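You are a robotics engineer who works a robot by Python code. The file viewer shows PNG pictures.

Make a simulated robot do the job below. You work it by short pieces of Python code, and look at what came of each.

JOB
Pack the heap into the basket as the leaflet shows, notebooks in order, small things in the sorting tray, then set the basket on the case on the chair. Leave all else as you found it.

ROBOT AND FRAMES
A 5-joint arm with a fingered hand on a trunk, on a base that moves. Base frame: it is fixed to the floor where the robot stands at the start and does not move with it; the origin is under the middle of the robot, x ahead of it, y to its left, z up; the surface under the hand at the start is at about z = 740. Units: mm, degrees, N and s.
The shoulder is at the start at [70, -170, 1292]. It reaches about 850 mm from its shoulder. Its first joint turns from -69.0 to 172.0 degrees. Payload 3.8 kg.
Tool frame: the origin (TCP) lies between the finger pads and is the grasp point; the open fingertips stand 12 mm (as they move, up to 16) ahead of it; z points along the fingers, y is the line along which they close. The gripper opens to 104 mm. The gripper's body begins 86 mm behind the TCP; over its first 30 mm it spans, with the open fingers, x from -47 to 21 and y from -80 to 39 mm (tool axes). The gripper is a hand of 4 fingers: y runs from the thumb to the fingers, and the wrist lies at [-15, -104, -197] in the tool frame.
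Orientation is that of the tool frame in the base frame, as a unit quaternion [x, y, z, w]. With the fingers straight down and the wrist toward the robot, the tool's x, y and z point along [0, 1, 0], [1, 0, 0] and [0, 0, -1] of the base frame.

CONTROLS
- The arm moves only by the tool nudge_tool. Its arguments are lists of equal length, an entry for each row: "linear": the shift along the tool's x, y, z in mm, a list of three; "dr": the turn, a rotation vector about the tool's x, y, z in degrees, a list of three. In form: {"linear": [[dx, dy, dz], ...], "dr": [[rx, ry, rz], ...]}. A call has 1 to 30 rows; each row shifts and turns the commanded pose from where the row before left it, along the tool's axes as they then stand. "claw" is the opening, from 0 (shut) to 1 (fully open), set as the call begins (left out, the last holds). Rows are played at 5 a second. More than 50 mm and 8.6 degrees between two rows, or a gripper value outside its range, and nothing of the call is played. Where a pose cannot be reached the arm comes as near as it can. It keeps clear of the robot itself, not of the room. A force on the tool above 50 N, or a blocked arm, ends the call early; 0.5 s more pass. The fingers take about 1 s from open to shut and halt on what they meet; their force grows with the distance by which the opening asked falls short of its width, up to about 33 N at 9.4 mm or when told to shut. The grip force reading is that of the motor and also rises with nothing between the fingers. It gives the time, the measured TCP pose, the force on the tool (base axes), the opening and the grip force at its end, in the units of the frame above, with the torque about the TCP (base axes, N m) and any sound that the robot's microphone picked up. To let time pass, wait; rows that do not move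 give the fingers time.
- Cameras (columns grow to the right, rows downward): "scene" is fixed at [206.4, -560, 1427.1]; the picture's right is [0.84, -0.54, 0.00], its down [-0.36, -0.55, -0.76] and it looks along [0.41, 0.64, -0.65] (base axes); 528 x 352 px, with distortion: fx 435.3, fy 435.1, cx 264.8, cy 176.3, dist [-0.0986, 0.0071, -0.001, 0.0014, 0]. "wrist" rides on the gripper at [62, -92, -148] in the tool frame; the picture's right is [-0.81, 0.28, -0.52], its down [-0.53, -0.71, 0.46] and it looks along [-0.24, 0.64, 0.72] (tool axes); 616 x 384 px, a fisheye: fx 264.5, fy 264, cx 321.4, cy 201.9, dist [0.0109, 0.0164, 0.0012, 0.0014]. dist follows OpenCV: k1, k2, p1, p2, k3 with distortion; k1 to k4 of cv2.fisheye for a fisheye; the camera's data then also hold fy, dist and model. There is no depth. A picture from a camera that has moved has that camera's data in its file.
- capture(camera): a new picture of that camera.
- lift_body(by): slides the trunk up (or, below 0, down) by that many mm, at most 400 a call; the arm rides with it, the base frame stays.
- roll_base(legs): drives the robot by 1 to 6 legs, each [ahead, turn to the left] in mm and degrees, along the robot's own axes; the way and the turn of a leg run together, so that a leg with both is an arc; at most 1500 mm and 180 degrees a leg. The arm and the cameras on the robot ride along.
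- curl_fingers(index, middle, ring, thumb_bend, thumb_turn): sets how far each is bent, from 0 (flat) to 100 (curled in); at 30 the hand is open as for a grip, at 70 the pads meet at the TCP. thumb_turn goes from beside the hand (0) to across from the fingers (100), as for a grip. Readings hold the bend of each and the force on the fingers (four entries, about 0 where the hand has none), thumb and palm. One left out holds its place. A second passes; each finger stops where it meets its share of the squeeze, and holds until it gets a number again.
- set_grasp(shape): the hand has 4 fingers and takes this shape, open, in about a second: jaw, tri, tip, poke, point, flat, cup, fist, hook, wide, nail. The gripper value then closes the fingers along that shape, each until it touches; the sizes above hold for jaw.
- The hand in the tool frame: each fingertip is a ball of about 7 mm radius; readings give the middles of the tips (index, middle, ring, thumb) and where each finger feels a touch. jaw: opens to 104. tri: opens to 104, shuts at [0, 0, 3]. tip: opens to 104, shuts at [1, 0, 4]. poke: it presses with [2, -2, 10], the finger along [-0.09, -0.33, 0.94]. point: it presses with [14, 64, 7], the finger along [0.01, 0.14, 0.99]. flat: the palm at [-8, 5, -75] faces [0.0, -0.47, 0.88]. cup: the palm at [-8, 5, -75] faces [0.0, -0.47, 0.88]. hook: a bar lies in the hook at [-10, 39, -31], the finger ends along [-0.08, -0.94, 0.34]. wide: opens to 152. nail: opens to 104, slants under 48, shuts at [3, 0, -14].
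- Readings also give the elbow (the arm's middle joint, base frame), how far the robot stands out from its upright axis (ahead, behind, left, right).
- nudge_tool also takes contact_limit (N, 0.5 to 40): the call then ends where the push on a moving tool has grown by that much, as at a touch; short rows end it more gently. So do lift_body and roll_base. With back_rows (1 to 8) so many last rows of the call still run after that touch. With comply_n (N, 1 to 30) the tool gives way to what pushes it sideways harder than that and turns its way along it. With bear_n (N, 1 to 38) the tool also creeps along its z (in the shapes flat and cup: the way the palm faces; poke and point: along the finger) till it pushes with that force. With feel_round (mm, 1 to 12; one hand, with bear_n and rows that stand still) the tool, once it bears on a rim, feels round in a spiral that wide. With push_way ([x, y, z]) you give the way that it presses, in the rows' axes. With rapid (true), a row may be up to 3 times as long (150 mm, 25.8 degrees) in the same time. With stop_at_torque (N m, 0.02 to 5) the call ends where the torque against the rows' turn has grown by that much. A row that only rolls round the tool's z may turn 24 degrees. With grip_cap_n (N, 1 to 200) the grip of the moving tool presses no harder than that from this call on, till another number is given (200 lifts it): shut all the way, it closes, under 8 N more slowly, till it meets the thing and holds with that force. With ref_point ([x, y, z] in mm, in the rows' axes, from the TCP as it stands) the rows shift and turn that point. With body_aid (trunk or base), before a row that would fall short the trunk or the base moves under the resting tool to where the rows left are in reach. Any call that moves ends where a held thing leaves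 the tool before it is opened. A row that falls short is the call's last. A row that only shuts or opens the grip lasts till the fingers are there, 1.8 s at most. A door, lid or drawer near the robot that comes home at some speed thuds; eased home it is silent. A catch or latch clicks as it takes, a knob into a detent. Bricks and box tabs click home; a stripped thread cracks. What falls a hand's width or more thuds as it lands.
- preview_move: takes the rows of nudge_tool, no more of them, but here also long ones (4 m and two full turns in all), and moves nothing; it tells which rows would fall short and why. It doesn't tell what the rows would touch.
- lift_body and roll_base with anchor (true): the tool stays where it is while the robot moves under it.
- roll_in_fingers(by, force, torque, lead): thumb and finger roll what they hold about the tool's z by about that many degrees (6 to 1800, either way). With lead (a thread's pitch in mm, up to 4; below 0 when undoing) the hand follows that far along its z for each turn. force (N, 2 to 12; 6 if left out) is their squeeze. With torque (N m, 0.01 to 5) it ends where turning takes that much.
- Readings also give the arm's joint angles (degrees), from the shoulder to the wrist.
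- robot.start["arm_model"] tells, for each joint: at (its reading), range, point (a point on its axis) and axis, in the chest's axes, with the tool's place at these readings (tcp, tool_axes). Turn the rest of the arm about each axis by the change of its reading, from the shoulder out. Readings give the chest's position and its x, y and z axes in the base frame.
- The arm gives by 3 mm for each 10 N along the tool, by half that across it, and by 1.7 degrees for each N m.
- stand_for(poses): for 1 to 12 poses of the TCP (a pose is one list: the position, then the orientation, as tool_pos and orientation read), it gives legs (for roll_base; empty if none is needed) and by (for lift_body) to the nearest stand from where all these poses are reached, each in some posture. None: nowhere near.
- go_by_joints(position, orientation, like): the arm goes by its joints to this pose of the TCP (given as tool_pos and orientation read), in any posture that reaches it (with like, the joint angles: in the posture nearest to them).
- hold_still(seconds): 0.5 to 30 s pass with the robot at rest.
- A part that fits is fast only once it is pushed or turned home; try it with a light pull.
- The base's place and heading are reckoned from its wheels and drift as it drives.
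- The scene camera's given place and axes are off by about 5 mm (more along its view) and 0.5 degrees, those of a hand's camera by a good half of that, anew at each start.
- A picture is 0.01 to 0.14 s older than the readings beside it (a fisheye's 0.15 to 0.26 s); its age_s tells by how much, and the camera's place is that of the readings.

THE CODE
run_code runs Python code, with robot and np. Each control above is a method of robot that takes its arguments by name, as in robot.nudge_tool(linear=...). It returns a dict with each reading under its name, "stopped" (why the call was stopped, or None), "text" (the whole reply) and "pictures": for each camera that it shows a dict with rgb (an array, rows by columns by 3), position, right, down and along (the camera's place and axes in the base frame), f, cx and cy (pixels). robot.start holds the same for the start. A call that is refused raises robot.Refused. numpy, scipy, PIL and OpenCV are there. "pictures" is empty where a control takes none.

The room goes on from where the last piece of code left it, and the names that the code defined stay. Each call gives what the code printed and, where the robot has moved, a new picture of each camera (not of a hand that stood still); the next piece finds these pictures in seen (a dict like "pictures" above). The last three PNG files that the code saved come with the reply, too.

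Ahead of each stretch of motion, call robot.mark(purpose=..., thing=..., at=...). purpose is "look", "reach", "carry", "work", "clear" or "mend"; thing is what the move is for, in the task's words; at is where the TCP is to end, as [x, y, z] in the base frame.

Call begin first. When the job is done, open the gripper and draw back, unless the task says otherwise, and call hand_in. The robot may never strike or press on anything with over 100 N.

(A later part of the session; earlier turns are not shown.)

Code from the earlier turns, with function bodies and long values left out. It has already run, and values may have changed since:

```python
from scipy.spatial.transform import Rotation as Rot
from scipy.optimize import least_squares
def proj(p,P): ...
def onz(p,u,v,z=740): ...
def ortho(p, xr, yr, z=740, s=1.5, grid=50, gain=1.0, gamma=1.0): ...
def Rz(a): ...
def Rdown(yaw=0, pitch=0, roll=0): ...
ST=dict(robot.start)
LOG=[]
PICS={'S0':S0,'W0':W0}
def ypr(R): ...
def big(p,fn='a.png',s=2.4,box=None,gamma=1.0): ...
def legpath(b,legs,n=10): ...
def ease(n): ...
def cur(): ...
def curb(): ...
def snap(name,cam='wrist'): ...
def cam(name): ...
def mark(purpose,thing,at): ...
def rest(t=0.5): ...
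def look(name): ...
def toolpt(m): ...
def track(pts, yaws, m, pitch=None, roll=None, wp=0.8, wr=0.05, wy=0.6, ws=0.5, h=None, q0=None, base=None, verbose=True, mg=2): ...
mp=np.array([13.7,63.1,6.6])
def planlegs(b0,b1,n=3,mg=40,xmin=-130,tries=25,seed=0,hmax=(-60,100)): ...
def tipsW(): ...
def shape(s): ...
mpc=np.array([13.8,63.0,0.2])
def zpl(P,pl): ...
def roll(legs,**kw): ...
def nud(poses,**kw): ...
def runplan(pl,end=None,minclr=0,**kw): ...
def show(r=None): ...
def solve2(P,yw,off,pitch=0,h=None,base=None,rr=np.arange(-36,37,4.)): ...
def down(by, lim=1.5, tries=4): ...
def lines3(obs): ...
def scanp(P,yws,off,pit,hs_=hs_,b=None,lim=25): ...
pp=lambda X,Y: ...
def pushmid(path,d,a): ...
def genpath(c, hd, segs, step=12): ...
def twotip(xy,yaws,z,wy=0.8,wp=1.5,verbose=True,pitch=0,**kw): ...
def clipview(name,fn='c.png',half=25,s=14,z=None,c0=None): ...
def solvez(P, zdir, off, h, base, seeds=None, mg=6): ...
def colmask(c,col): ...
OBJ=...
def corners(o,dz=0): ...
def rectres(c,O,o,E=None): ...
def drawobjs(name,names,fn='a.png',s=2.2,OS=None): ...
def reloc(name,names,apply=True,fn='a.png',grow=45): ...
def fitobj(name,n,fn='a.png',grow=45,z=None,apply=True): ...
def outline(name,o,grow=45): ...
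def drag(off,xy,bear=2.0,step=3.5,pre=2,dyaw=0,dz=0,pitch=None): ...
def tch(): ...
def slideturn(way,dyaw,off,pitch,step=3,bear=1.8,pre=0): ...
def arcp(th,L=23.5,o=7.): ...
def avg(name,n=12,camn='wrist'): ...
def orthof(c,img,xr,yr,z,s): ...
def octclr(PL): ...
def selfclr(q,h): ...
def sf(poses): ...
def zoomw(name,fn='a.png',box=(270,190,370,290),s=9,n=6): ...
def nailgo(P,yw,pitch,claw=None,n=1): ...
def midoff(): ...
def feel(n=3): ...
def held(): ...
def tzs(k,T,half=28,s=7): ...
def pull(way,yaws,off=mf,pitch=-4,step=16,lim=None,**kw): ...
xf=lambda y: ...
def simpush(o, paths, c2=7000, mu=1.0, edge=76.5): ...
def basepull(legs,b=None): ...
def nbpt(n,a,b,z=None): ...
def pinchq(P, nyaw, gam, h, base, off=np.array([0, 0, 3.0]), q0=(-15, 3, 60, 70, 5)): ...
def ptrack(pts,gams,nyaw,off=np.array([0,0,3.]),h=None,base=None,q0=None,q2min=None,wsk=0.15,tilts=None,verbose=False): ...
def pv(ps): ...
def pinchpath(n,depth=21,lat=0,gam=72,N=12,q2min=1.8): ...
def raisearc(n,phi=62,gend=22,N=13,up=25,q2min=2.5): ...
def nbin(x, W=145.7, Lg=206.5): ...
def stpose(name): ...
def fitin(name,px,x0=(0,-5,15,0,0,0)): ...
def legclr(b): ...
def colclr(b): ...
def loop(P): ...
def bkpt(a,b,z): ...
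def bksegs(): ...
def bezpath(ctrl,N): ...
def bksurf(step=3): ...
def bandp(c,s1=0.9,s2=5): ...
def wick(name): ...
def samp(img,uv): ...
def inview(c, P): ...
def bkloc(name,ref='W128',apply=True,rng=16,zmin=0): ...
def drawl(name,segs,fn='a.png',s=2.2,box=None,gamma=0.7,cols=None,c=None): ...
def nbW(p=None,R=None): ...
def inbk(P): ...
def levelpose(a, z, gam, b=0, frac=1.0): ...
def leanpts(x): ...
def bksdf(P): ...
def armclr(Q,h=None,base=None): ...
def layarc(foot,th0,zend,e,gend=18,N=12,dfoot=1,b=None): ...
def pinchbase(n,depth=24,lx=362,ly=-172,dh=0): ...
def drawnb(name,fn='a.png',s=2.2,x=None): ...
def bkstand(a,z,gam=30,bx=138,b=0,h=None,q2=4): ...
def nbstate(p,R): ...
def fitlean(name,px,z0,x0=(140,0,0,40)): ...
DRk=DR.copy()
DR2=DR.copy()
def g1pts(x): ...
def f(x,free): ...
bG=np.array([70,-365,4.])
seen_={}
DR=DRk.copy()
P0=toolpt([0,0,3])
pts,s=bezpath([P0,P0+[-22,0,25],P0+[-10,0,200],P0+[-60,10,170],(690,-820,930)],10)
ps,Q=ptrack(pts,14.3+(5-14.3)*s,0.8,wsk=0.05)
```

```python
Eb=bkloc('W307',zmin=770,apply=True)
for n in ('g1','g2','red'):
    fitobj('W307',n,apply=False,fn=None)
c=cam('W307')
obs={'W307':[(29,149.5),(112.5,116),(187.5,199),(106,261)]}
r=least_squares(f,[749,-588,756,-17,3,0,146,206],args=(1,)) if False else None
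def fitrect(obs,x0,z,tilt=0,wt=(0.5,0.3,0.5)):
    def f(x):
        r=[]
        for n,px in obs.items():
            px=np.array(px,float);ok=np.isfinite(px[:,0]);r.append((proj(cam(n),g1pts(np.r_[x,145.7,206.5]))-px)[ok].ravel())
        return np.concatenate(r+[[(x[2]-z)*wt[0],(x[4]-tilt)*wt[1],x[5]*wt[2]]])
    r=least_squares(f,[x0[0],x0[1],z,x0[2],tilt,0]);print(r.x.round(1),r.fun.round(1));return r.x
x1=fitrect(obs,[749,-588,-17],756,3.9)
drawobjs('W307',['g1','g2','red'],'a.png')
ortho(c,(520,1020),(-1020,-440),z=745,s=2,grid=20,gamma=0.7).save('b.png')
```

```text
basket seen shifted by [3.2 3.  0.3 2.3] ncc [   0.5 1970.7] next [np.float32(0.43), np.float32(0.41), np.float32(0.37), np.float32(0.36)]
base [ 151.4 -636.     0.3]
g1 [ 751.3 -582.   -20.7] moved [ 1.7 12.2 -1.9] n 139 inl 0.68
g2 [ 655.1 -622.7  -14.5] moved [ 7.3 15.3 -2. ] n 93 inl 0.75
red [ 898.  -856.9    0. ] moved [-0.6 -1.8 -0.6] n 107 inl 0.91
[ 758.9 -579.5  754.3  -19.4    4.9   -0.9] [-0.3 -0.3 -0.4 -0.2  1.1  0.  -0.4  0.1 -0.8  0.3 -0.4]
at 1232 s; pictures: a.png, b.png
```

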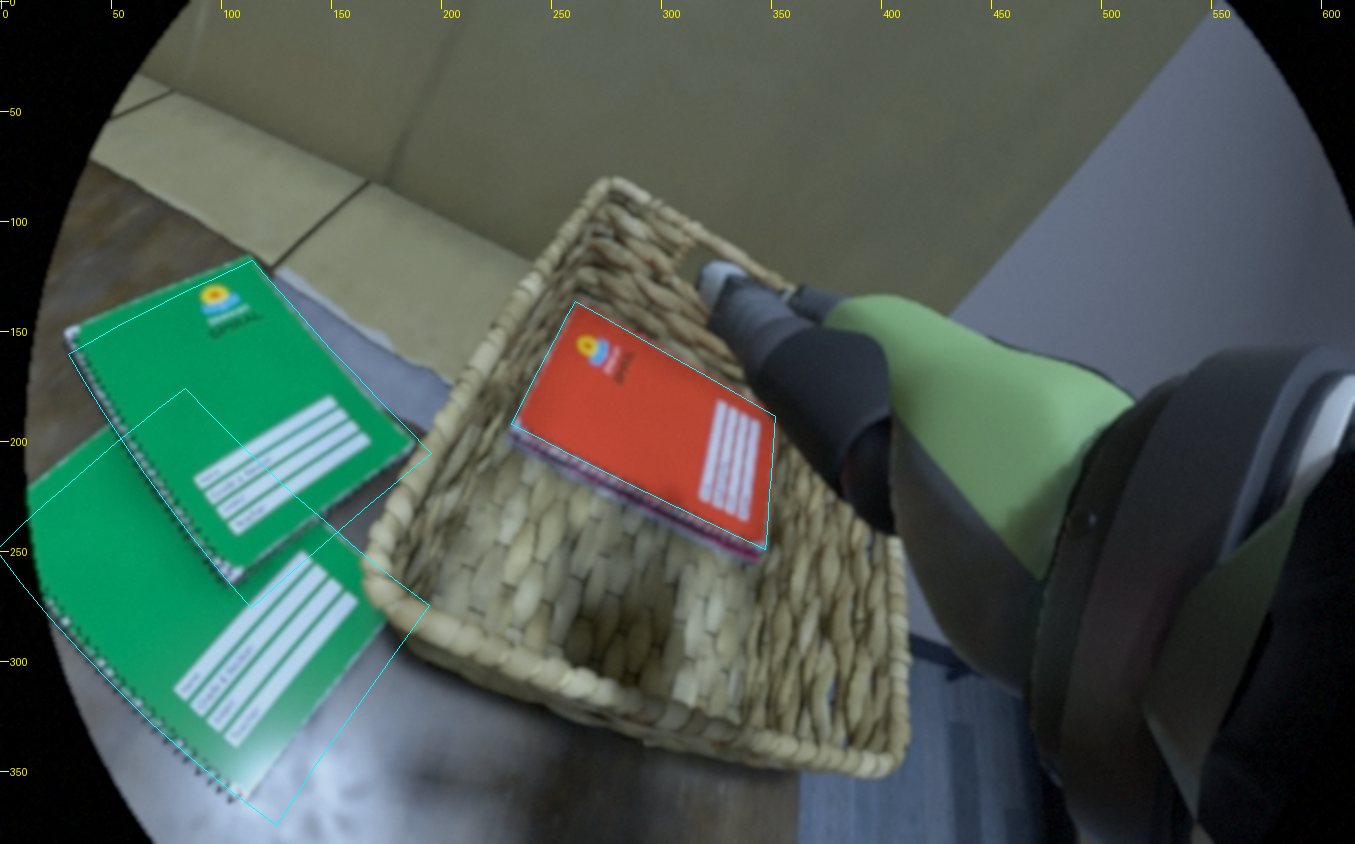

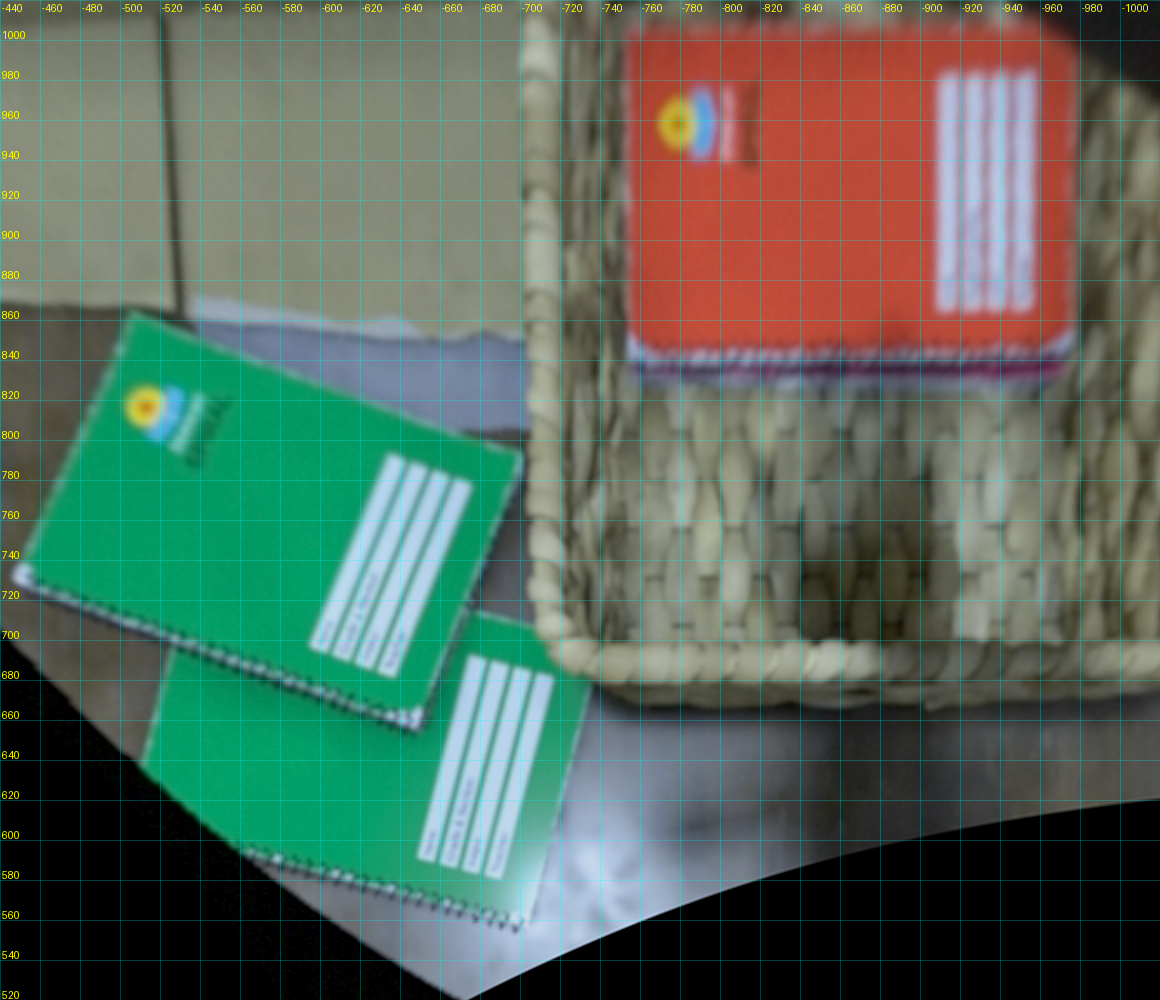

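```python
DRb=DR.copy();PICS['W307b']=dict(PICS['W307'])
reloc('W307',['g2'],fn='b.png');x1=fitrect(obs,[749,-588,-17],756,3.9)
TF=np.array([[11.0,92.0,-19.8],[-11.3,103.4,-16.6],[-32.1,89.0,-16.0]]);m3=TF.mean(0);mfl=TF[1]
r=least_squares(lambda x:np.diff((TF@Rdown(0,x[0],x[1]).T)[:,2]),[0,0]);print('pitch, roll for three pads',r.x)
for bx in (-40,0,40):
  bG=np.array([bx,-375,4.]);print('BASE',bG)
  for nm,P,ys in (('card',[423,-610,750],[-20,-10]),('card end',[520,-320,750],[15,25]),('g1',[745,-592,763],[-19,-10,0]),('g1 mid',[430,-510,756],[-5,5,14])):
    print(nm);scanp(P,ys,m3,5,hs_=np.arange(1180,1421,30.),b=bG,lim=15)
```

```text
reloc shift [ -5.7 -16.7   1.9] at [ 613.  -669.6] inliers {'g2': 93} 0.76
base [ 144.9 -668.     2.2]
[ 750.2 -591.4  754.3  -17.5    4.9   -0.9] [-0.3 -0.3 -0.4 -0.2  1.1  0.  -0.4  0.1 -0.8  0.3 -0.4]
pitch, roll for three pads [ 5.4 -5.4]
BASE [ -40. -375.    4.]
card
  pit 5 yaw -20 [(1180, 13)]
  pit 5 yaw -10 [(1180, 2), (1240, 4), (1300, 5), (1360, 5), (1420, 5)]
card end
  pit 5 yaw 15 [(1330, 6), (1390, 4)]
  pit 5 yaw 25 [(1300, -2), (1360, -3), (1420, -4)]
g1
  pit 5 yaw -19 [(1180, 11), (1240, 12), (1300, 12)]
  pit 5 yaw -10 [(1180, 2), (1240, 3), (1300, 3)]
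  pit 5 yaw 0 [(1180, -6), (1240, -6), (1300, -5)]
g1 mid
  pit 5 yaw -5 [(1180, 8), (1240, 8), (1300, 8), (1360, 8), (1420, 8)]
  pit 5 yaw 5 [(1180, -1), (1240, -1), (1300, -1), (1360, -1), (1420, -1)]
  pit 5 yaw 14 [(1180, -9), (1240, -9), (1300, -9), (1360, -9), (1420, -9)]
BASE [   0. -375.    4.]
card
  pit 5 yaw -10 [(1180, 5), (1240, 6), (1300, 6), (1360, 6), (1420, 6)]
card end
  pit 5 yaw 15 [(1360, 5), (1420, 4)]
  pit 5 yaw 25 [(1330, -3), (1390, -4)]
g1
  pit 5 yaw -19 [(1180, 11), (1240, 12), (1300, 12)]
  pit 5 yaw -10 [(1180, 2), (1240, 2), (1300, 3)]
  pit 5 yaw 0 [(1180, -7), (1240, -6), (1300, -5)]
g1 mid
  pit 5 yaw -5 [(1180, 8), (1240, 8), (1300, 8), (1360, 8), (1420, 8)]
  pit 5 yaw 5 [(1180, 0), (1240, 0), (1300, 0), (1360, 0), (1420, 0)]
  pit 5 yaw 14 [(1180, -9), (1240, -9), (1300, -9), (1360, -9), (1420, -9)]
BASE [  40. -375.    4.]
card
  pit 5 yaw -10 [(1180, 10), (1240, 9), (1300, 8), (1360, 8), (1420, 7)]
card end
  pit 5 yaw 15 [(1390, 4)]
  pit 5 yaw 25 [(1390, -4)]
g1
  pit 5 yaw -19 [(1180, 11), (1240, 12), (1300, 12), (1360, 13)]
  pit 5 yaw -10 [(1180, 1), (1240, 2), (1300, 3), (1360, 4)]
  pit 5 yaw 0 [(1180, -7), (1240, -6), (1300, -5), (1360, -5)]
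g1 mid
  pit 5 yaw -5 [(1180, 8), (1240, 8), (1300, 8), (1360, 8), (1420, 8)]
  pit 5 yaw 5 [(1180, 0), (1240, 0), (1300, 0), (1360, 0), (1420, 0)]
  pit 5 yaw 14 [(1180, -8), (1240, -8), (1300, -8), (1360, -8), (1420, -8)]
at 1232 s; pictures: b.png
```

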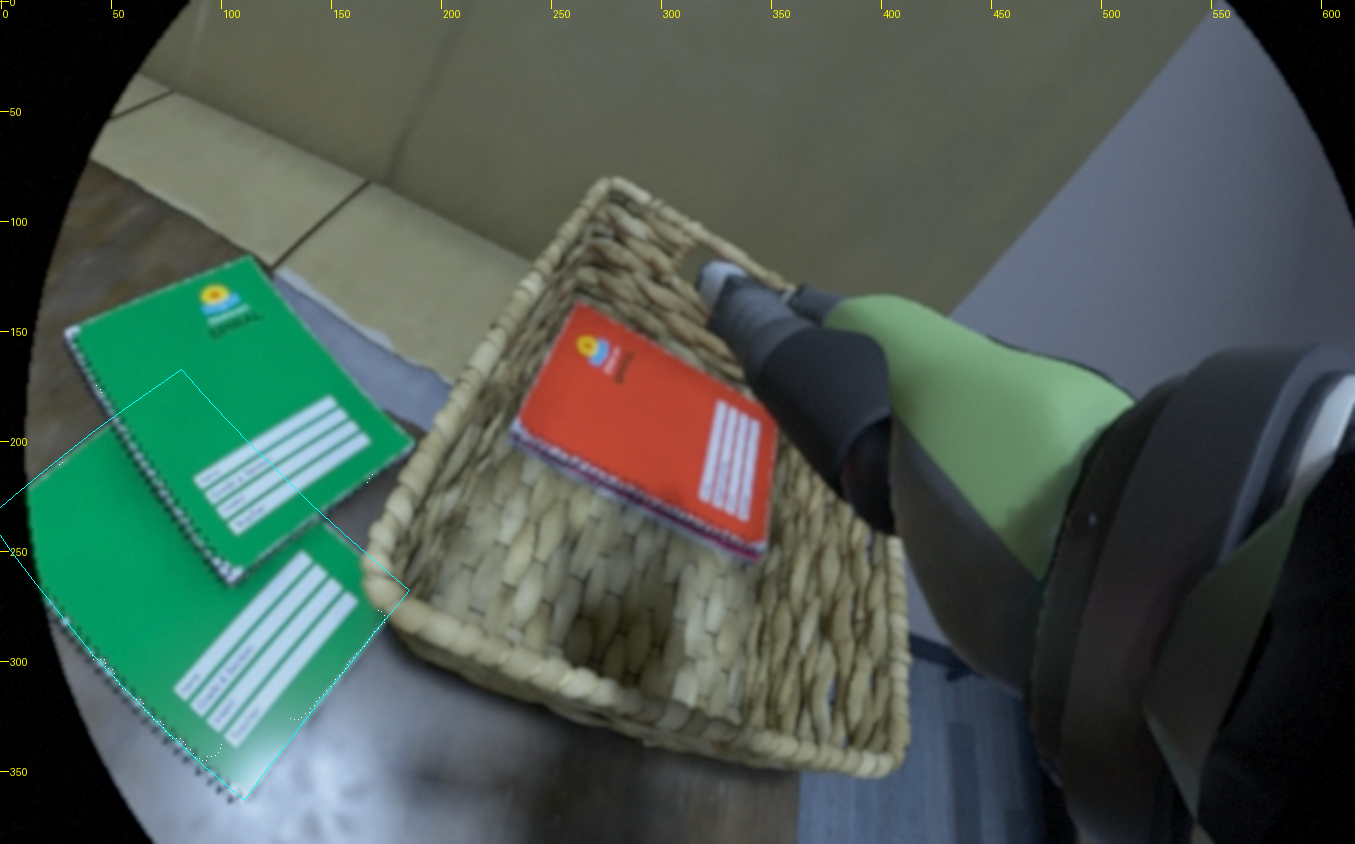

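```python
OBJ['g1']=[750,-592.5,-18,145.7,206.5,755,'green']
bG=np.array([-20,-310,-4.])
for nm,P,ys in (('card',[423,-610,750],[-10,0,5]),('card end',[520,-315,750],[-8,0,8]),('g1',[745,-592,763],[-19,-10,-5]),('g1 mid',[420,-520,756],[-5,0,5])):
    print(nm);scanp(P,ys,m3,3,hs_=np.arange(1180,1421,20.),b=bG,lim=22)
L=planlegs(curb(),bG,n=3,mg=45,hmax=(-100,110),xmin=-150)
L2=planlegs(curb(),bG,n=4,mg=45,hmax=(-100,110),xmin=-150,tries=12)
for LL in (L,L2):
    P=legpath(curb(),LL,n=4);Tl=(toolpt(mfl)-np.r_[curb()[:2],0])@Rz(curb()[2]);print([np.round((Rz(b[2])@Tl)[:2]+b[:2]).tolist() for b in P])
```

```text
card
  pit 3 yaw -10 [(1180, -6), (1220, -5), (1260, -4), (1300, -3), (1340, -3), (1380, -2), (1420, -2)]
  pit 3 yaw 0 [(1180, -15), (1220, -14), (1260, -13), (1300, -12), (1340, -11), (1380, -11), (1420, -11)]
  pit 3 yaw 5 [(1180, -19), (1220, -18), (1260, -17), (1300, -16), (1340, -16), (1380, -15), (1420, -15)]
card end
  pit 3 yaw -8 [(1420, 19)]
  pit 3 yaw 0 [(1380, 13), (1420, 12)]
  pit 3 yaw 8 [(1380, 6), (1420, 5)]
g1
  pit 3 yaw -19 [(1180, 7), (1220, 7), (1260, 8)]
  pit 3 yaw -10 [(1180, 0), (1220, 0), (1260, 0)]
  pit 3 yaw -5 [(1180, -5), (1220, -5), (1260, -4)]
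g1 mid
  pit 3 yaw -5 [(1180, 0), (1220, 0), (1260, 0), (1300, 0), (1340, 0), (1380, 0), (1420, 0)]
  pit 3 yaw 0 [(1180, -5), (1220, -5), (1260, -4), (1300, -4), (1340, -4), (1380, -4), (1420, -4)]
  pit 3 yaw 5 [(1180, -10), (1220, -9), (1260, -9), (1300, -9), (1340, -9), (1380, -9), (1420, -9)]
legs [[-93.0, -73.2], [-378.6, 9.4], [72.3, 57.7]] cost 3.95 via [[73.0, -619.0, -71.0], [-78.0, -272.0, -62.0], [-20.0, -310.0, -4.0]] col 45
legs [[-38.9, -53.8], [-242.2, -20.7], [-201.2, 29.0], [98.5, 39.3]] cost 3.73 via [[111.0, -652.0, -52.0], [-2.0, -440.0, -72.0], [-108.0, -271.0, -43.0], [-20.0, -310.0, -4.0]] col 45
[[785.0, -856.0], [671.0, -1045.0], [503.0, -1189.0], [298.0, -1272.0], [78.0, -1287.0], [72.0, -1197.0], [63.0, -1108.0], [51.0, -1019.0], [35.0, -930.0], [205.0, -896.0], [362.0, -821.0], [496.0, -708.0], [597.0, -566.0]]
[[785.0, -856.0], [714.0, -999.0], [612.0, -1122.0], [484.0, -1217.0], [337.0, -1280.0], [244.0, -1249.0], [154.0, -1210.0], [69.0, -1162.0], [-13.0, -1107.0], [53.0, -1056.0], [112.0, -998.0], [164.0, -932.0], [206.0, -860.0], [321.0, -813.0], [427.0, -747.0], [519.0, -664.0], [597.0, -566.0]]
at 1232 s; pictures: none, as the robot has not moved
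```

```python
bG=np.array([-25,-335,6.])
for nm,P,ys in (('card',[423,-610,750],[-10,0,5]),('card end',[520,-325,750],[-5,0,8,16]),('g1',[745,-592,763],[-19,-10,-5]),('g1 mid',[420,-510,756],[0,5,10])):
    print(nm);scanp(P,ys,m3,3,hs_=np.arange(1200,1381,10.),b=bG,lim=22)
L=planlegs(curb(),bG,n=3,mg=45,hmax=(-100,110),xmin=-150)
L2=planlegs(curb(),bG,n=4,mg=45,hmax=(-100,110),xmin=-150,tries=12)
```

```text
card
  pit 3 yaw -10 [(1200, -1), (1220, 0), (1240, 0), (1260, 1), (1280, 2), (1300, 2), (1320, 2), (1340, 2), (1360, 3), (1380, 3)]
  pit 3 yaw 0 [(1200, -9), (1220, -8), (1240, -7), (1260, -6), (1280, -6), (1300, -6), (1320, -5), (1340, -5), (1360, -5), (1380, -5)]
  pit 3 yaw 5 [(1200, -12), (1220, -11), (1240, -11), (1260, -10), (1280, -10), (1300, -10), (1320, -9), (1340, -9), (1360, -9), (1380, -9)]
card end
  pit 3 yaw -5 [(1270, 21), (1290, 21), (1310, 20), (1330, 20), (1350, 20), (1370, 20)]
  pit 3 yaw 0 [(1240, 18), (1260, 17), (1280, 17), (1300, 16), (1320, 16), (1340, 15), (1360, 15), (1380, 15)]
  pit 3 yaw 8 [(1200, 12), (1240, 11), (1260, 10), (1280, 10), (1300, 9), (1320, 9), (1340, 8), (1360, 8), (1380, 8)]
  pit 3 yaw 16 [(1200, 5), (1220, 4), (1240, 3), (1260, 3), (1280, 2), (1300, 2), (1320, 2), (1340, 1), (1360, 1), (1380, 1)]
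g1
  pit 3 yaw -19 [(1200, 5), (1220, 5), (1240, 6), (1260, 6), (1280, 6), (1300, 7), (1320, 7)]
  pit 3 yaw -10 [(1200, -2), (1220, -2), (1240, -2), (1260, -1), (1280, -1), (1300, -1), (1320, 0)]
  pit 3 yaw -5 [(1200, -7), (1220, -7), (1240, -6), (1260, -6), (1280, -5), (1300, -5), (1320, -5)]
g1 mid
  pit 3 yaw 0 [(1200, 0), (1220, 0), (1240, 0), (1260, 0), (1280, 0), (1300, 1), (1320, 1), (1340, 1), (1360, 1), (1380, 1)]
  pit 3 yaw 5 [(1200, -4), (1220, -4), (1240, -4), (1260, -3), (1280, -3), (1300, -3), (1320, -3), (1340, -3), (1360, -3), (1380, -2)]
  pit 3 yaw 10 [(1200, -9), (1220, -8), (1240, -8), (1260, -8), (1280, -7), (1300, -7), (1320, -7), (1340, -7), (1360, -7), (1380, -7)]
legs [[-77.7, -67.8], [-389.4, 12.8], [103.8, 58.9]] cost 3.93 via [[83.0, -630.0, -66.0], [-116.0, -295.0, -53.0], [-25.0, -335.0, 6.0]] col 45
legs [[-27.6, -49.6], [-259.6, -17.2], [-184.4, 32.4], [125.4, 38.3]] cost 3.7 via [[120.0, -658.0, -47.0], [-24.0, -443.0, -65.0], [-145.0, -307.0, -32.0], [-25.0, -335.0, 6.0]] col 45
at 1232 s; pictures: none, as the robot has not moved
```

```python
mark('reach','card',[330,-595,770])
roll(L);look('W308');reloc('W308',['g1','g2','pink','orange'],apply=False)
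```

```text
t 1240.1 p [ 505.5 -440.2  931.8] ypr [ 1.2  5.1 -0. ] q [ 12.9   4.9 117.3 -88.3   7.1] h 1282.3 base [ -48.5 -324.8    7.6] F [-0.2, -0.1, -1.0] w 0.0 gf 0.0 ff [0.0, 0.1, 0.1, 0.0, 0.0, 0.0] 
reloc shift [12.1 -0.7 -0.2] at [ 567.4 -323.9] inliers {'g1': 11, 'g2': 94, 'pink': 55, 'orange': 142} 0.76
at 1241 s; pictures: scene, wrist, a.png
```

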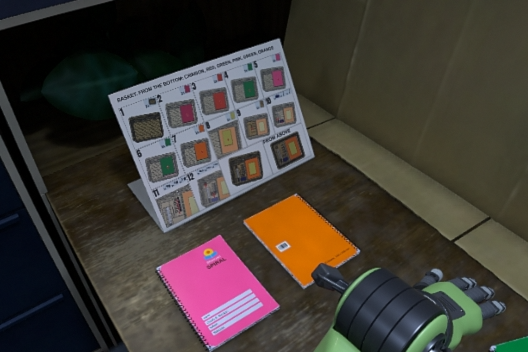

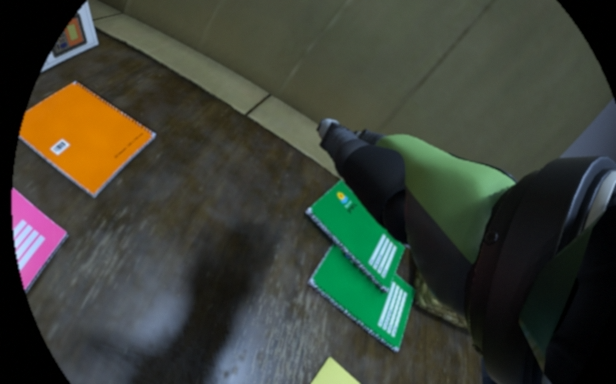

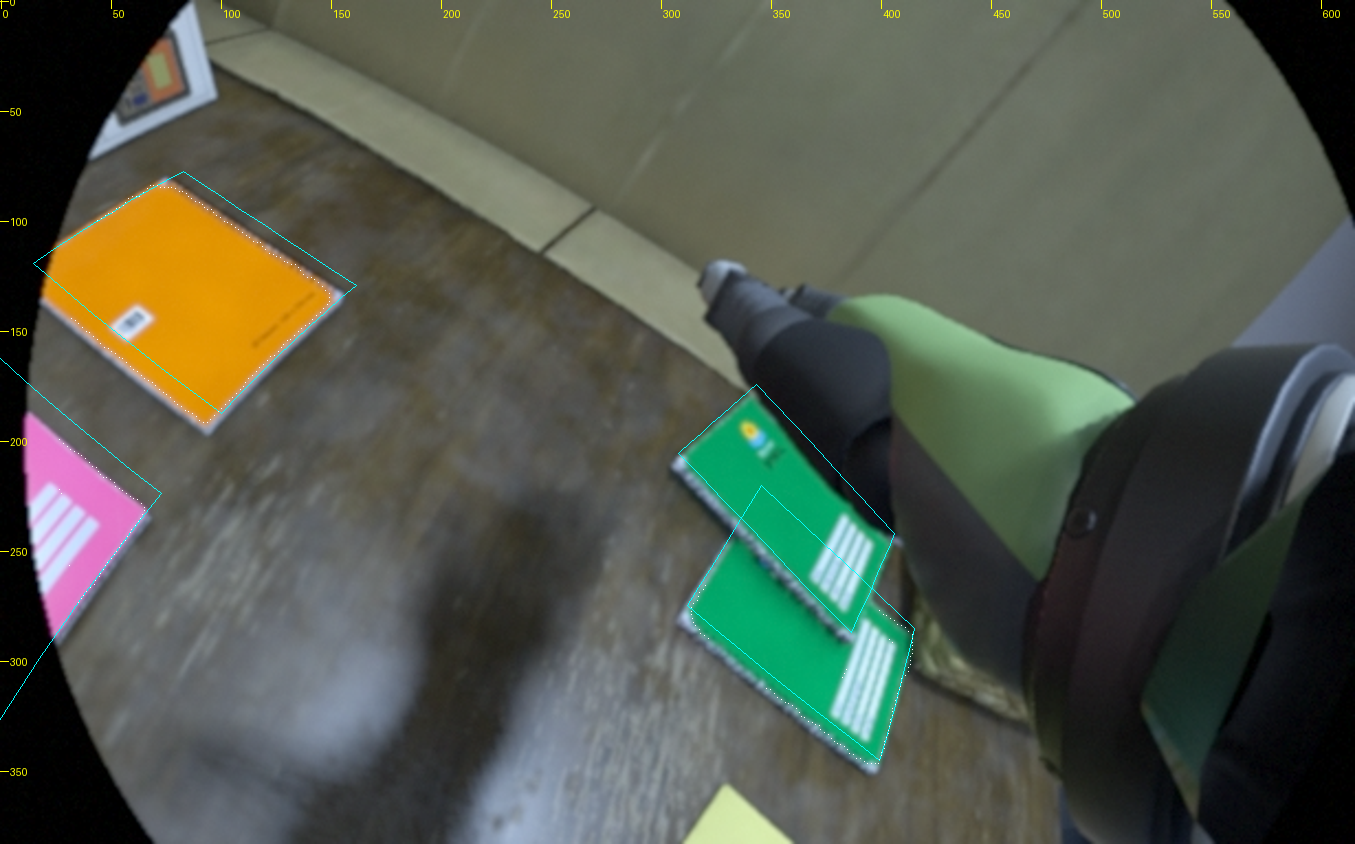

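```python
reloc('W308',['g2','pink','orange']);drawobjs('W308',['g1','g2','pink','orange','card'],'a.png')
print(onz(cam('W308'),(330,356.5),743),corners('card'))
def padtrack(xy,yaws,zs,pitch=4,tips=TF,wy=0.5,wp=0.8,**kw):
    # the pads' middle along xy, the lowest pad's centre at zs
    N=len(xy);zs=np.broadcast_to(zs,N).astype(float);dz=np.zeros(N);yaws=np.broadcast_to(yaws,N)
    for k in range(3):
        ps,Q=track(np.c_[xy,zs+dz],yaws,tips.mean(0),pitch=pitch,roll=0,wp=wp,wr=0.01,wy=wy,verbose=False,**kw)
        low=np.array([(p+tips@R.T)[:,2].min() for p,R in ps]);dz+=zs-low
    return ps,Q
P0=toolpt(m3);pts,s=bezpath([P0,(470,-540,900),(425,-608,840),(423,-610,775)],10)
ps,Q=padtrack(pts[:,:2],1.2+(0-1.2)*s,pts[:,2],pitch=5+(3-5)*s)
for (p,R),q in zip(ps,Q): print(p.round(),ypr(R),q.round())
pv(ps)
```

```text
reloc shift [12.1 -0.7 -0.2] at [ 563.9 -309.7] inliers {'g2': 94, 'pink': 55, 'orange': 142} 0.79
base [ -36.7 -323.     7.3]
Traceback (most recent call last):
  File "code600", line 2, in <module>
    print(onz(cam('W308'),(330,356.5),743),corners('card'))
          ~~~^^^^^^^^^^^^^^^^^^^^^^^^^^^^^
  File "code2", line 33, in onz
    d=ray(p,u,v); return p['position']+d*(z-p['position'][2])/d[2]
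  File "code2", line 31, in ray
    return c[0]*p['right']+c[1]*p['down']+c[2]*p['along']
           ~~~~^~~~~~~~~~~
ValueError: operands could not be broadcast together with shapes (2,) (3,)
at 1241 s; pictures: a.png
```

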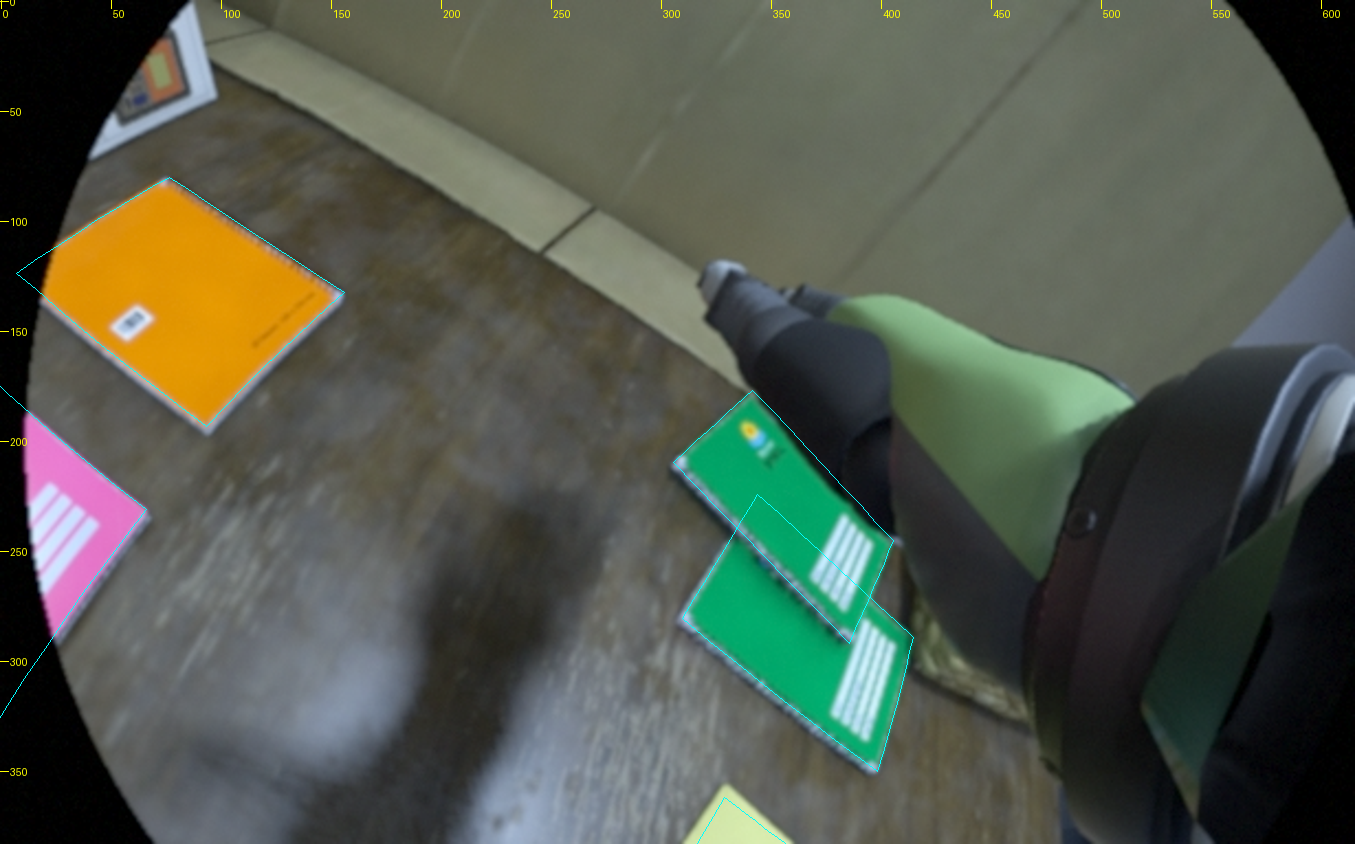

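```python
print(onz(cam('W308'),330,356.5,743),corners('card'))
OBJ['card'][:2]=list(np.array(OBJ['card'][:2])+(onz(cam('W308'),330,356.5,743)-corners('card')[np.argmax(corners('card')[:,0])])[:2]);print(OBJ['card'])
def padtrack(xy,yaws,zs,pitch=4,tips=TF,wy=0.5,wp=0.8,**kw):
    # the pads' middle along xy, the lowest pad's centre at zs
    N=len(xy);zs=np.broadcast_to(zs,N).astype(float);dz=np.zeros(N);yaws=np.broadcast_to(yaws,N)
    for k in range(3):
        ps,Q=track(np.c_[xy,zs+dz],yaws,tips.mean(0),pitch=pitch,roll=0,wp=wp,wr=0.01,wy=wy,verbose=False,**kw)
        low=np.array([(p+tips@R.T)[:,2].min() for p,R in ps]);dz+=zs-low
    return ps,Q
cx,cy=OBJ['card'][:2]
P0=toolpt(m3);pts,s=bezpath([P0,(490,-540,890),(cx+3,cy+3,830),(cx,cy,765)],10)
ps,Q=padtrack(pts[:,:2],1.2+(2-1.2)*s,pts[:,2],pitch=5+(3-5)*s)
for (p,R),q in zip(ps,Q): print(p.round(),ypr(R),q.round())
pv(ps)
```

```text
[ 504.  -591.6  743. ] [[ 495.4 -591.5  744. ]
 [ 473.2 -665.2  744. ]
 [ 351.6 -628.5  744. ]
 [ 373.8 -554.8  744. ]]
[np.float64(432.11191660689207), np.float64(-610.1286120123592), -16.8, 127, 77, 744, 'card']
[ 506. -450.  926.] [ 1.2  5.5 -1.2] [ 10.   6. 119. -87.   7.]
[ 484. -467.  913.] [ 1.2  5.2 -3.4] [  6.   8. 122. -86.   7.]
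[ 458. -490.  895.] [ 1.2  4.6 -6. ] [ -0.  12. 125. -84.   9.]
[ 432. -512.  878.] [ 1.2  4.5 -8.3] [ -6.  16. 127. -80.  11.]
[ 408. -535.  859.] [  1.3   4.3 -10.3] [-13.  20. 128. -76.  14.]
[ 385. -557.  838.] [  1.6   3.9 -11.7] [-19.  25. 127. -70.  18.]
[ 365. -578.  815.] [  2.    3.1 -12.4] [-24.  29. 125. -63.  22.]
[ 348. -596.  787.] [  2.1   2.2 -12.2] [-28.  31. 120. -57.  25.]
[ 340. -604.  759.] [  1.6   2.3 -10.7] [-29.  30. 115. -50.  26.]
[ 339. -605.  741.] [ 1.8  3.8 -9. ] [-30.  30. 111. -43.  27.]
10 rows: every row is in reach
at 1241 s; pictures: scene, wrist
```

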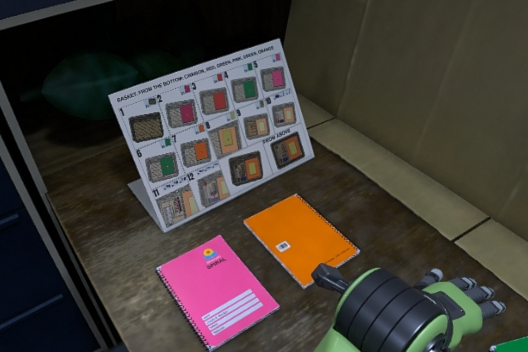

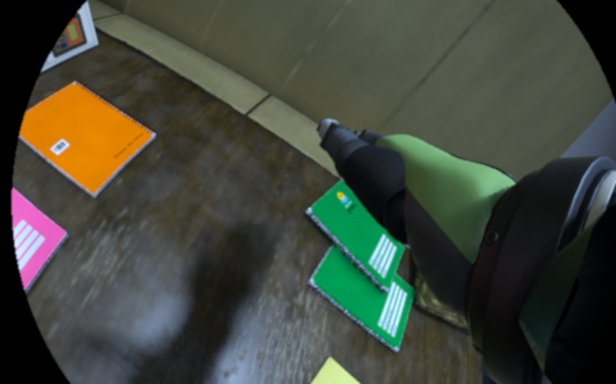

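```python
nud(ps);look('W309');drawobjs('W309',['card']);print(np.round(tipsW(),1))
hit=down(-22,lim=1.5);rest();tch();print(np.round(tipsW(),1),[l for l in ST['text'].split('\n') if l.startswith(('mean'))])
```

```text
t 1243.0 p [ 337.5 -606.   741.6] ypr [ 1.6  3.7 -9. ] q [-30.   29.8 111.3 -43.7  26.8] h 1282.4 base [ -36.9 -323.3    7.4] F [0.0, -0.5, -0.1] w 0.0 gf 0.0 ff [0.1, 0.1, 0.0, 0.0, 0.0, 0.0] 
[[ 431.4 -588.5  770.6]
 [ 442.3 -610.4  769.9]
 [ 434.  -631.   776.5]
 [ 389.5 -558.2  785.2]]
t 1245.4 p [ 336.9 -605.9  721.1] ypr [ 1.8  3.9 -9. ] q [-30.   29.8 111.2 -43.5  26.8] h 1263.1 base [ -36.1 -323.7    7.4] F [-1.6, -0.2, 0.8] w 0.0 gf 0.0 ff [0.6, 0.8, 0.0, 0.1, 0.0, 0.0] 
    ['touch: [[12.3, 96.2, -18.1], [-9.8, 106.0, -14.2], -, -]']
tips [11.6, 96.5, -25.3] [39.6, 55.7, -46.6] bend [0.0, 0.0, 0.0, 71.0, 0.0] ff [0.4, 0.9, 0.1, 0.1, 0.1, 0.0] F [0.1, 0.8, 1.5] ['touch: [[12.0, 95.8, -18.2], [-9.6, 105.8, -13.9], -, -]'] [[432.7, -589.3, 751.2], [389.9, -559.6, 765.0]]
[[ 432.7 -589.3  751.2]
 [ 443.  -612.4  750.4]
 [ 434.7 -632.2  756.5]
 [ 389.9 -559.6  765. ]] ['mean force: [-0.12, 0.35, 1.38]']
at 1246 s; pictures: scene, wrist, a.png
```

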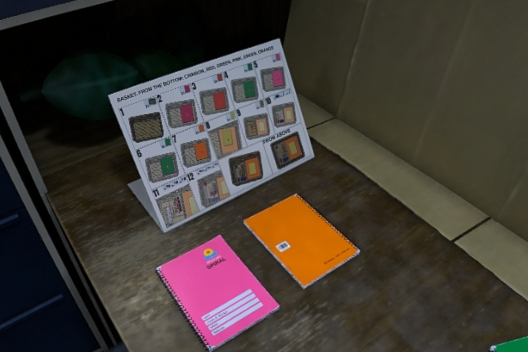

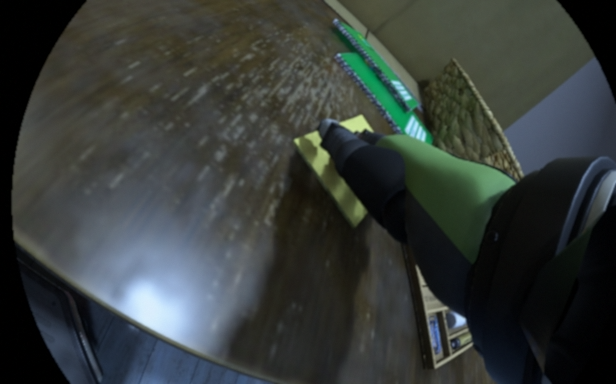

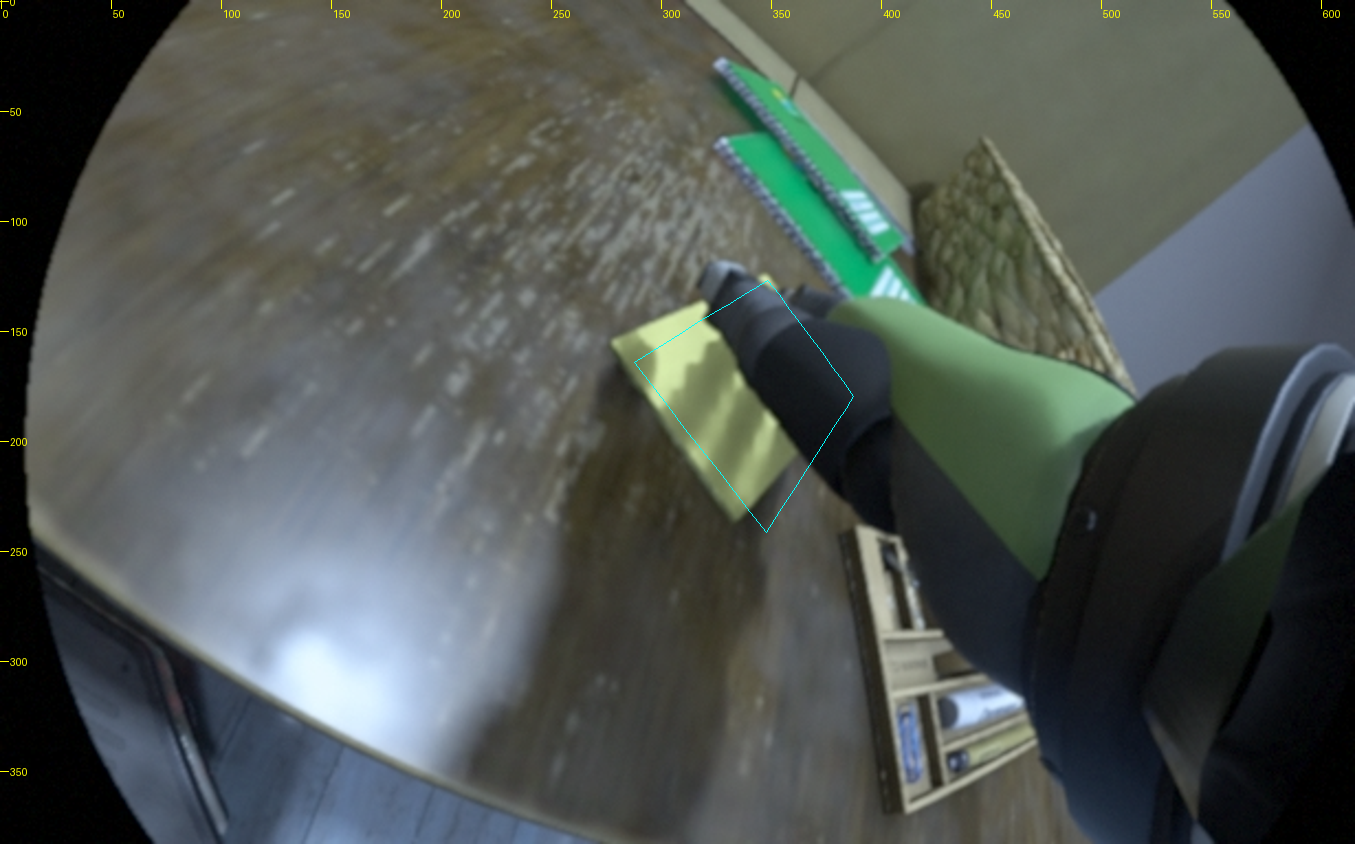

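```python
snap('W310');TF=np.array(ST['fingertips'][:3]);print(TF);m3=TF.mean(0)
r=least_squares(lambda x:np.diff((TF@Rdown(0,x[0],x[1]).T)[:,2]),[0,0]);print('pitch, roll for three pads',r.x)
c=cam('W309');A_,B_,C_=onz(c,277.5,155.5,743),onz(c,334.5,236,743),onz(c,347.5,124.5,743);print(A_,B_,C_,np.linalg.norm(A_-B_),np.linalg.norm(A_-C_),np.degrees(np.arctan2(*(A_-B_)[1::-1])))
OBJ['card'][:3]=[*((B_+C_)/2)[:2],np.degrees(np.arctan2(*(A_-B_)[1::-1]))];OBJ['card'][5]=743;fitobj('W309','card',fn='b.png');fitobj('W310','card',apply=False)
P0=toolpt(m3);t=np.array(ease(18));end=np.array([515,-335.]);xy=P0[:2]+np.outer(t,end-P0[:2]);z0=tipsW()[:3,2].min()
ps,Q=padtrack(xy,1.8+(8-1.8)*t,z0-0.3,pitch=4,tips=TF)
for (p,R),q in list(zip(ps,Q))[::2]: print(p.round(),ypr(R),q.round(),(p+np.array(ST['fingertips'])@R.T)[:,2].round(1))
pv(ps)
```

```text
[[ 11.6  96.5 -25.3]
 [-11.3 106.  -20.2]
 [-31.7  97.5 -23.8]]
pitch, roll for three pads [25.6 -1.3]
[ 383.4 -544.4  743. ] [ 356.6 -615.4  743. ] [ 508.7 -589.6  743. ] 75.89232958835596 133.23654623897386 69.33410790339725
card [ 382.5 -615.7   46.7] moved [-50.1 -13.2 -22.7] n 27 inl 0.59
card [ 522.9 -527.8   48.4] moved [140.3  87.9   1.8] n 13 inl 0.54
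[ 340. -602.  721.] [ 2.1  3.8 -9.2] [-29.  29. 111. -44.  25.] [750.8 750.1 756.4 764.7]
[ 349. -571.  721.] [ 2.6  4.  -7.9] [-27.  23. 112. -46.  20.] [751.4 750.1 755.9 765.7]
[ 358. -538.  721.] [ 3.3  4.  -6.3] [-24.  18. 112. -48.  15.] [752.  750.1 755.3 767.1]
[ 368. -505.  722.] [ 4.1  4.  -4.5] [-21.  12. 111. -50.  10.] [752.7 750.1 754.7 768.9]
[ 377. -472.  722.] [ 4.9  4.  -2.4] [-19.   7. 111. -51.   6.] [753.6 750.1 754.  770.8]
[ 387. -439.  723.] [ 5.7  4.  -0. ] [-17.   2. 109. -52.   3.] [754.5 750.1 753.1 772.9]
[ 396. -405.  723.] [6.4 4.  2.4] [-14.  -2. 107. -52.   0.] [755.5 750.1 752.2 775.1]
[ 406. -372.  724.] [7.1 4.  5. ] [-12.  -6. 105. -52.  -2.] [756.5 750.1 751.3 777.3]
[ 414. -342.  724.] [7.8 4.  7.4] [-10. -10. 102. -52.  -3.] [757.4 750.1 750.5 779.3]
18 rows: would fall short: row 18 (row 18: the arm would meet the robot's body; short by 6.0 mm and 0.0 degrees; the last pose is in reach with the trunk moved by 50.0 mm; with body_aid the robot looks for a place from which the rows are in reach)
at 1246 s; pictures: scene, wrist, b.png, a.png
```

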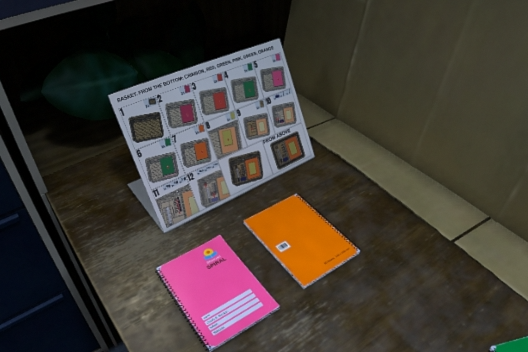

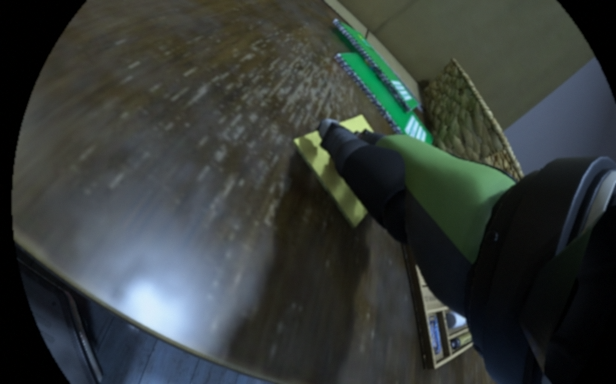

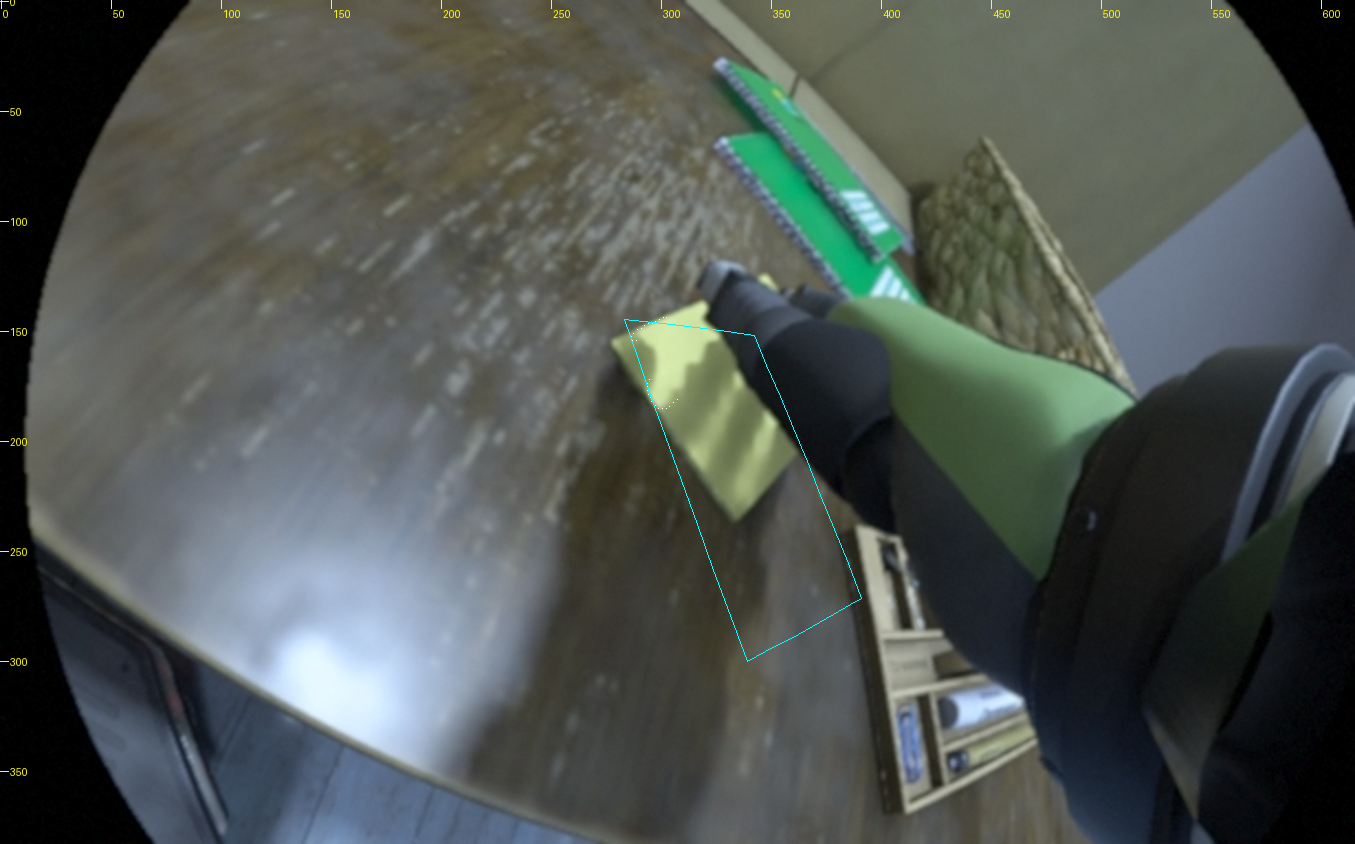

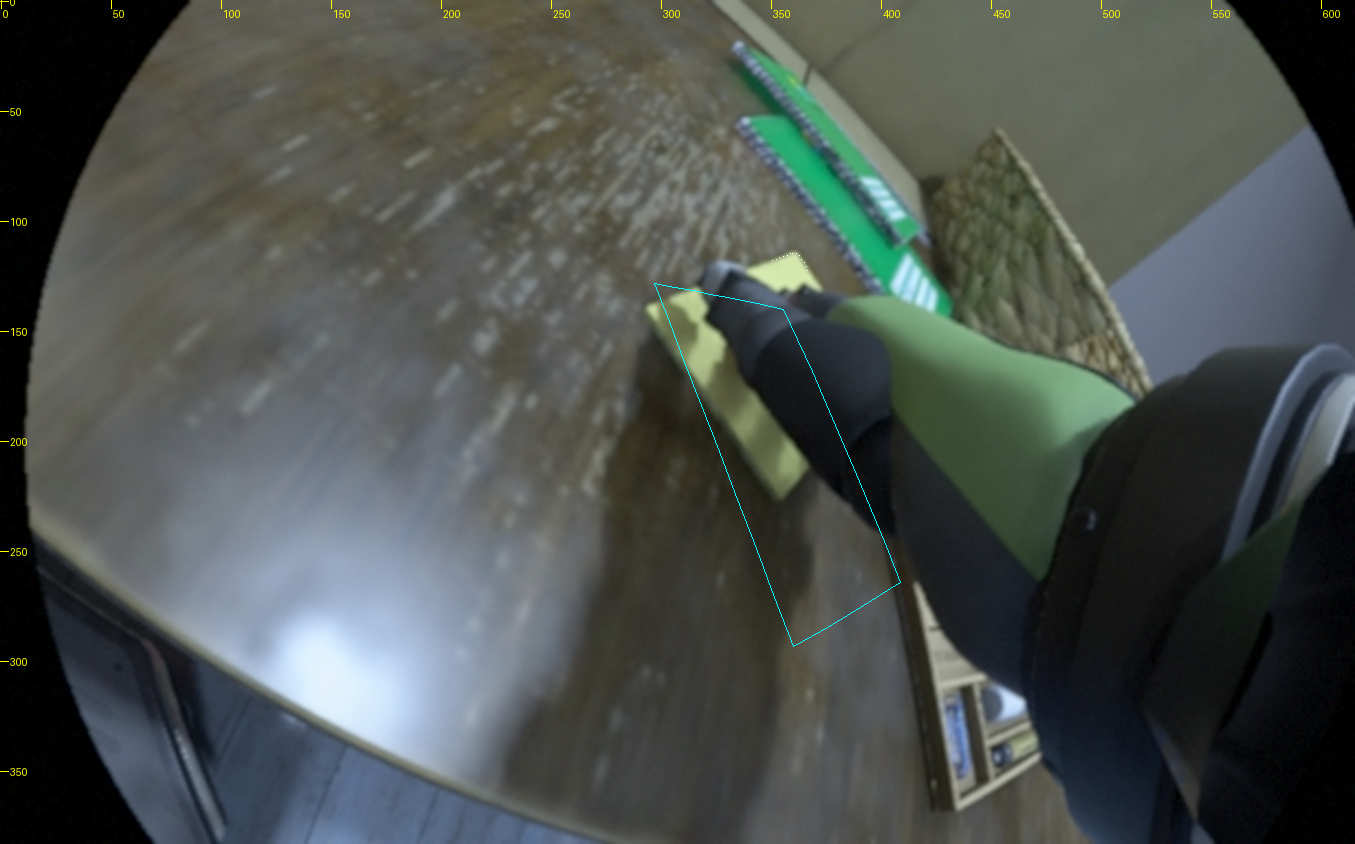

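```python
OBJ['card']=[432.7,-602.5,-19.8,127,77,743,'card']
end=np.array([535,-338.]);t=np.array(ease(18));xy=P0[:2]+np.outer(t,end-P0[:2])
ps,Q=padtrack(xy,1.8+(6-1.8)*t,z0-0.4,pitch=4,tips=TF)
def dn(): return (cur()[1].T@[0,0,-1.]).round(3).tolist()
if pv(ps):
    mark('work','card',ps[-1][0])
    nud(ps,bear_n=2.5,push_way=dn());look('W311');big(PICS['W311'],'a.png',s=2.2,gamma=0.7);print(np.round(tipsW(),1),[l for l in ST['text'].split('\n') if l.startswith(('mean','touch'))])
```

```text
18 rows: every row is in reach
t 1249.9 p [ 435.  -331.9  723.5] ypr [5.9 3.9 9.5] q [ -6.2  -9.8  98.7 -51.6  -0.5] h 1263.1 base [ -35.8 -323.5    7.4] F [-0.1, 0.8, 1.4] w 96.1 gf 0.1 ff [0.1, 0.0, 0.0, 0.0, 0.0, 0.0] 
[[ 526.6 -314.4  755.9]
 [ 540.5 -335.5  748.6]
 [ 534.2 -356.9  748.2]
 [ 483.6 -295.3  779.7]] ['mean force: [-0.12, -0.15, -0.57]']
at 1250 s; pictures: scene, wrist, a.png
```

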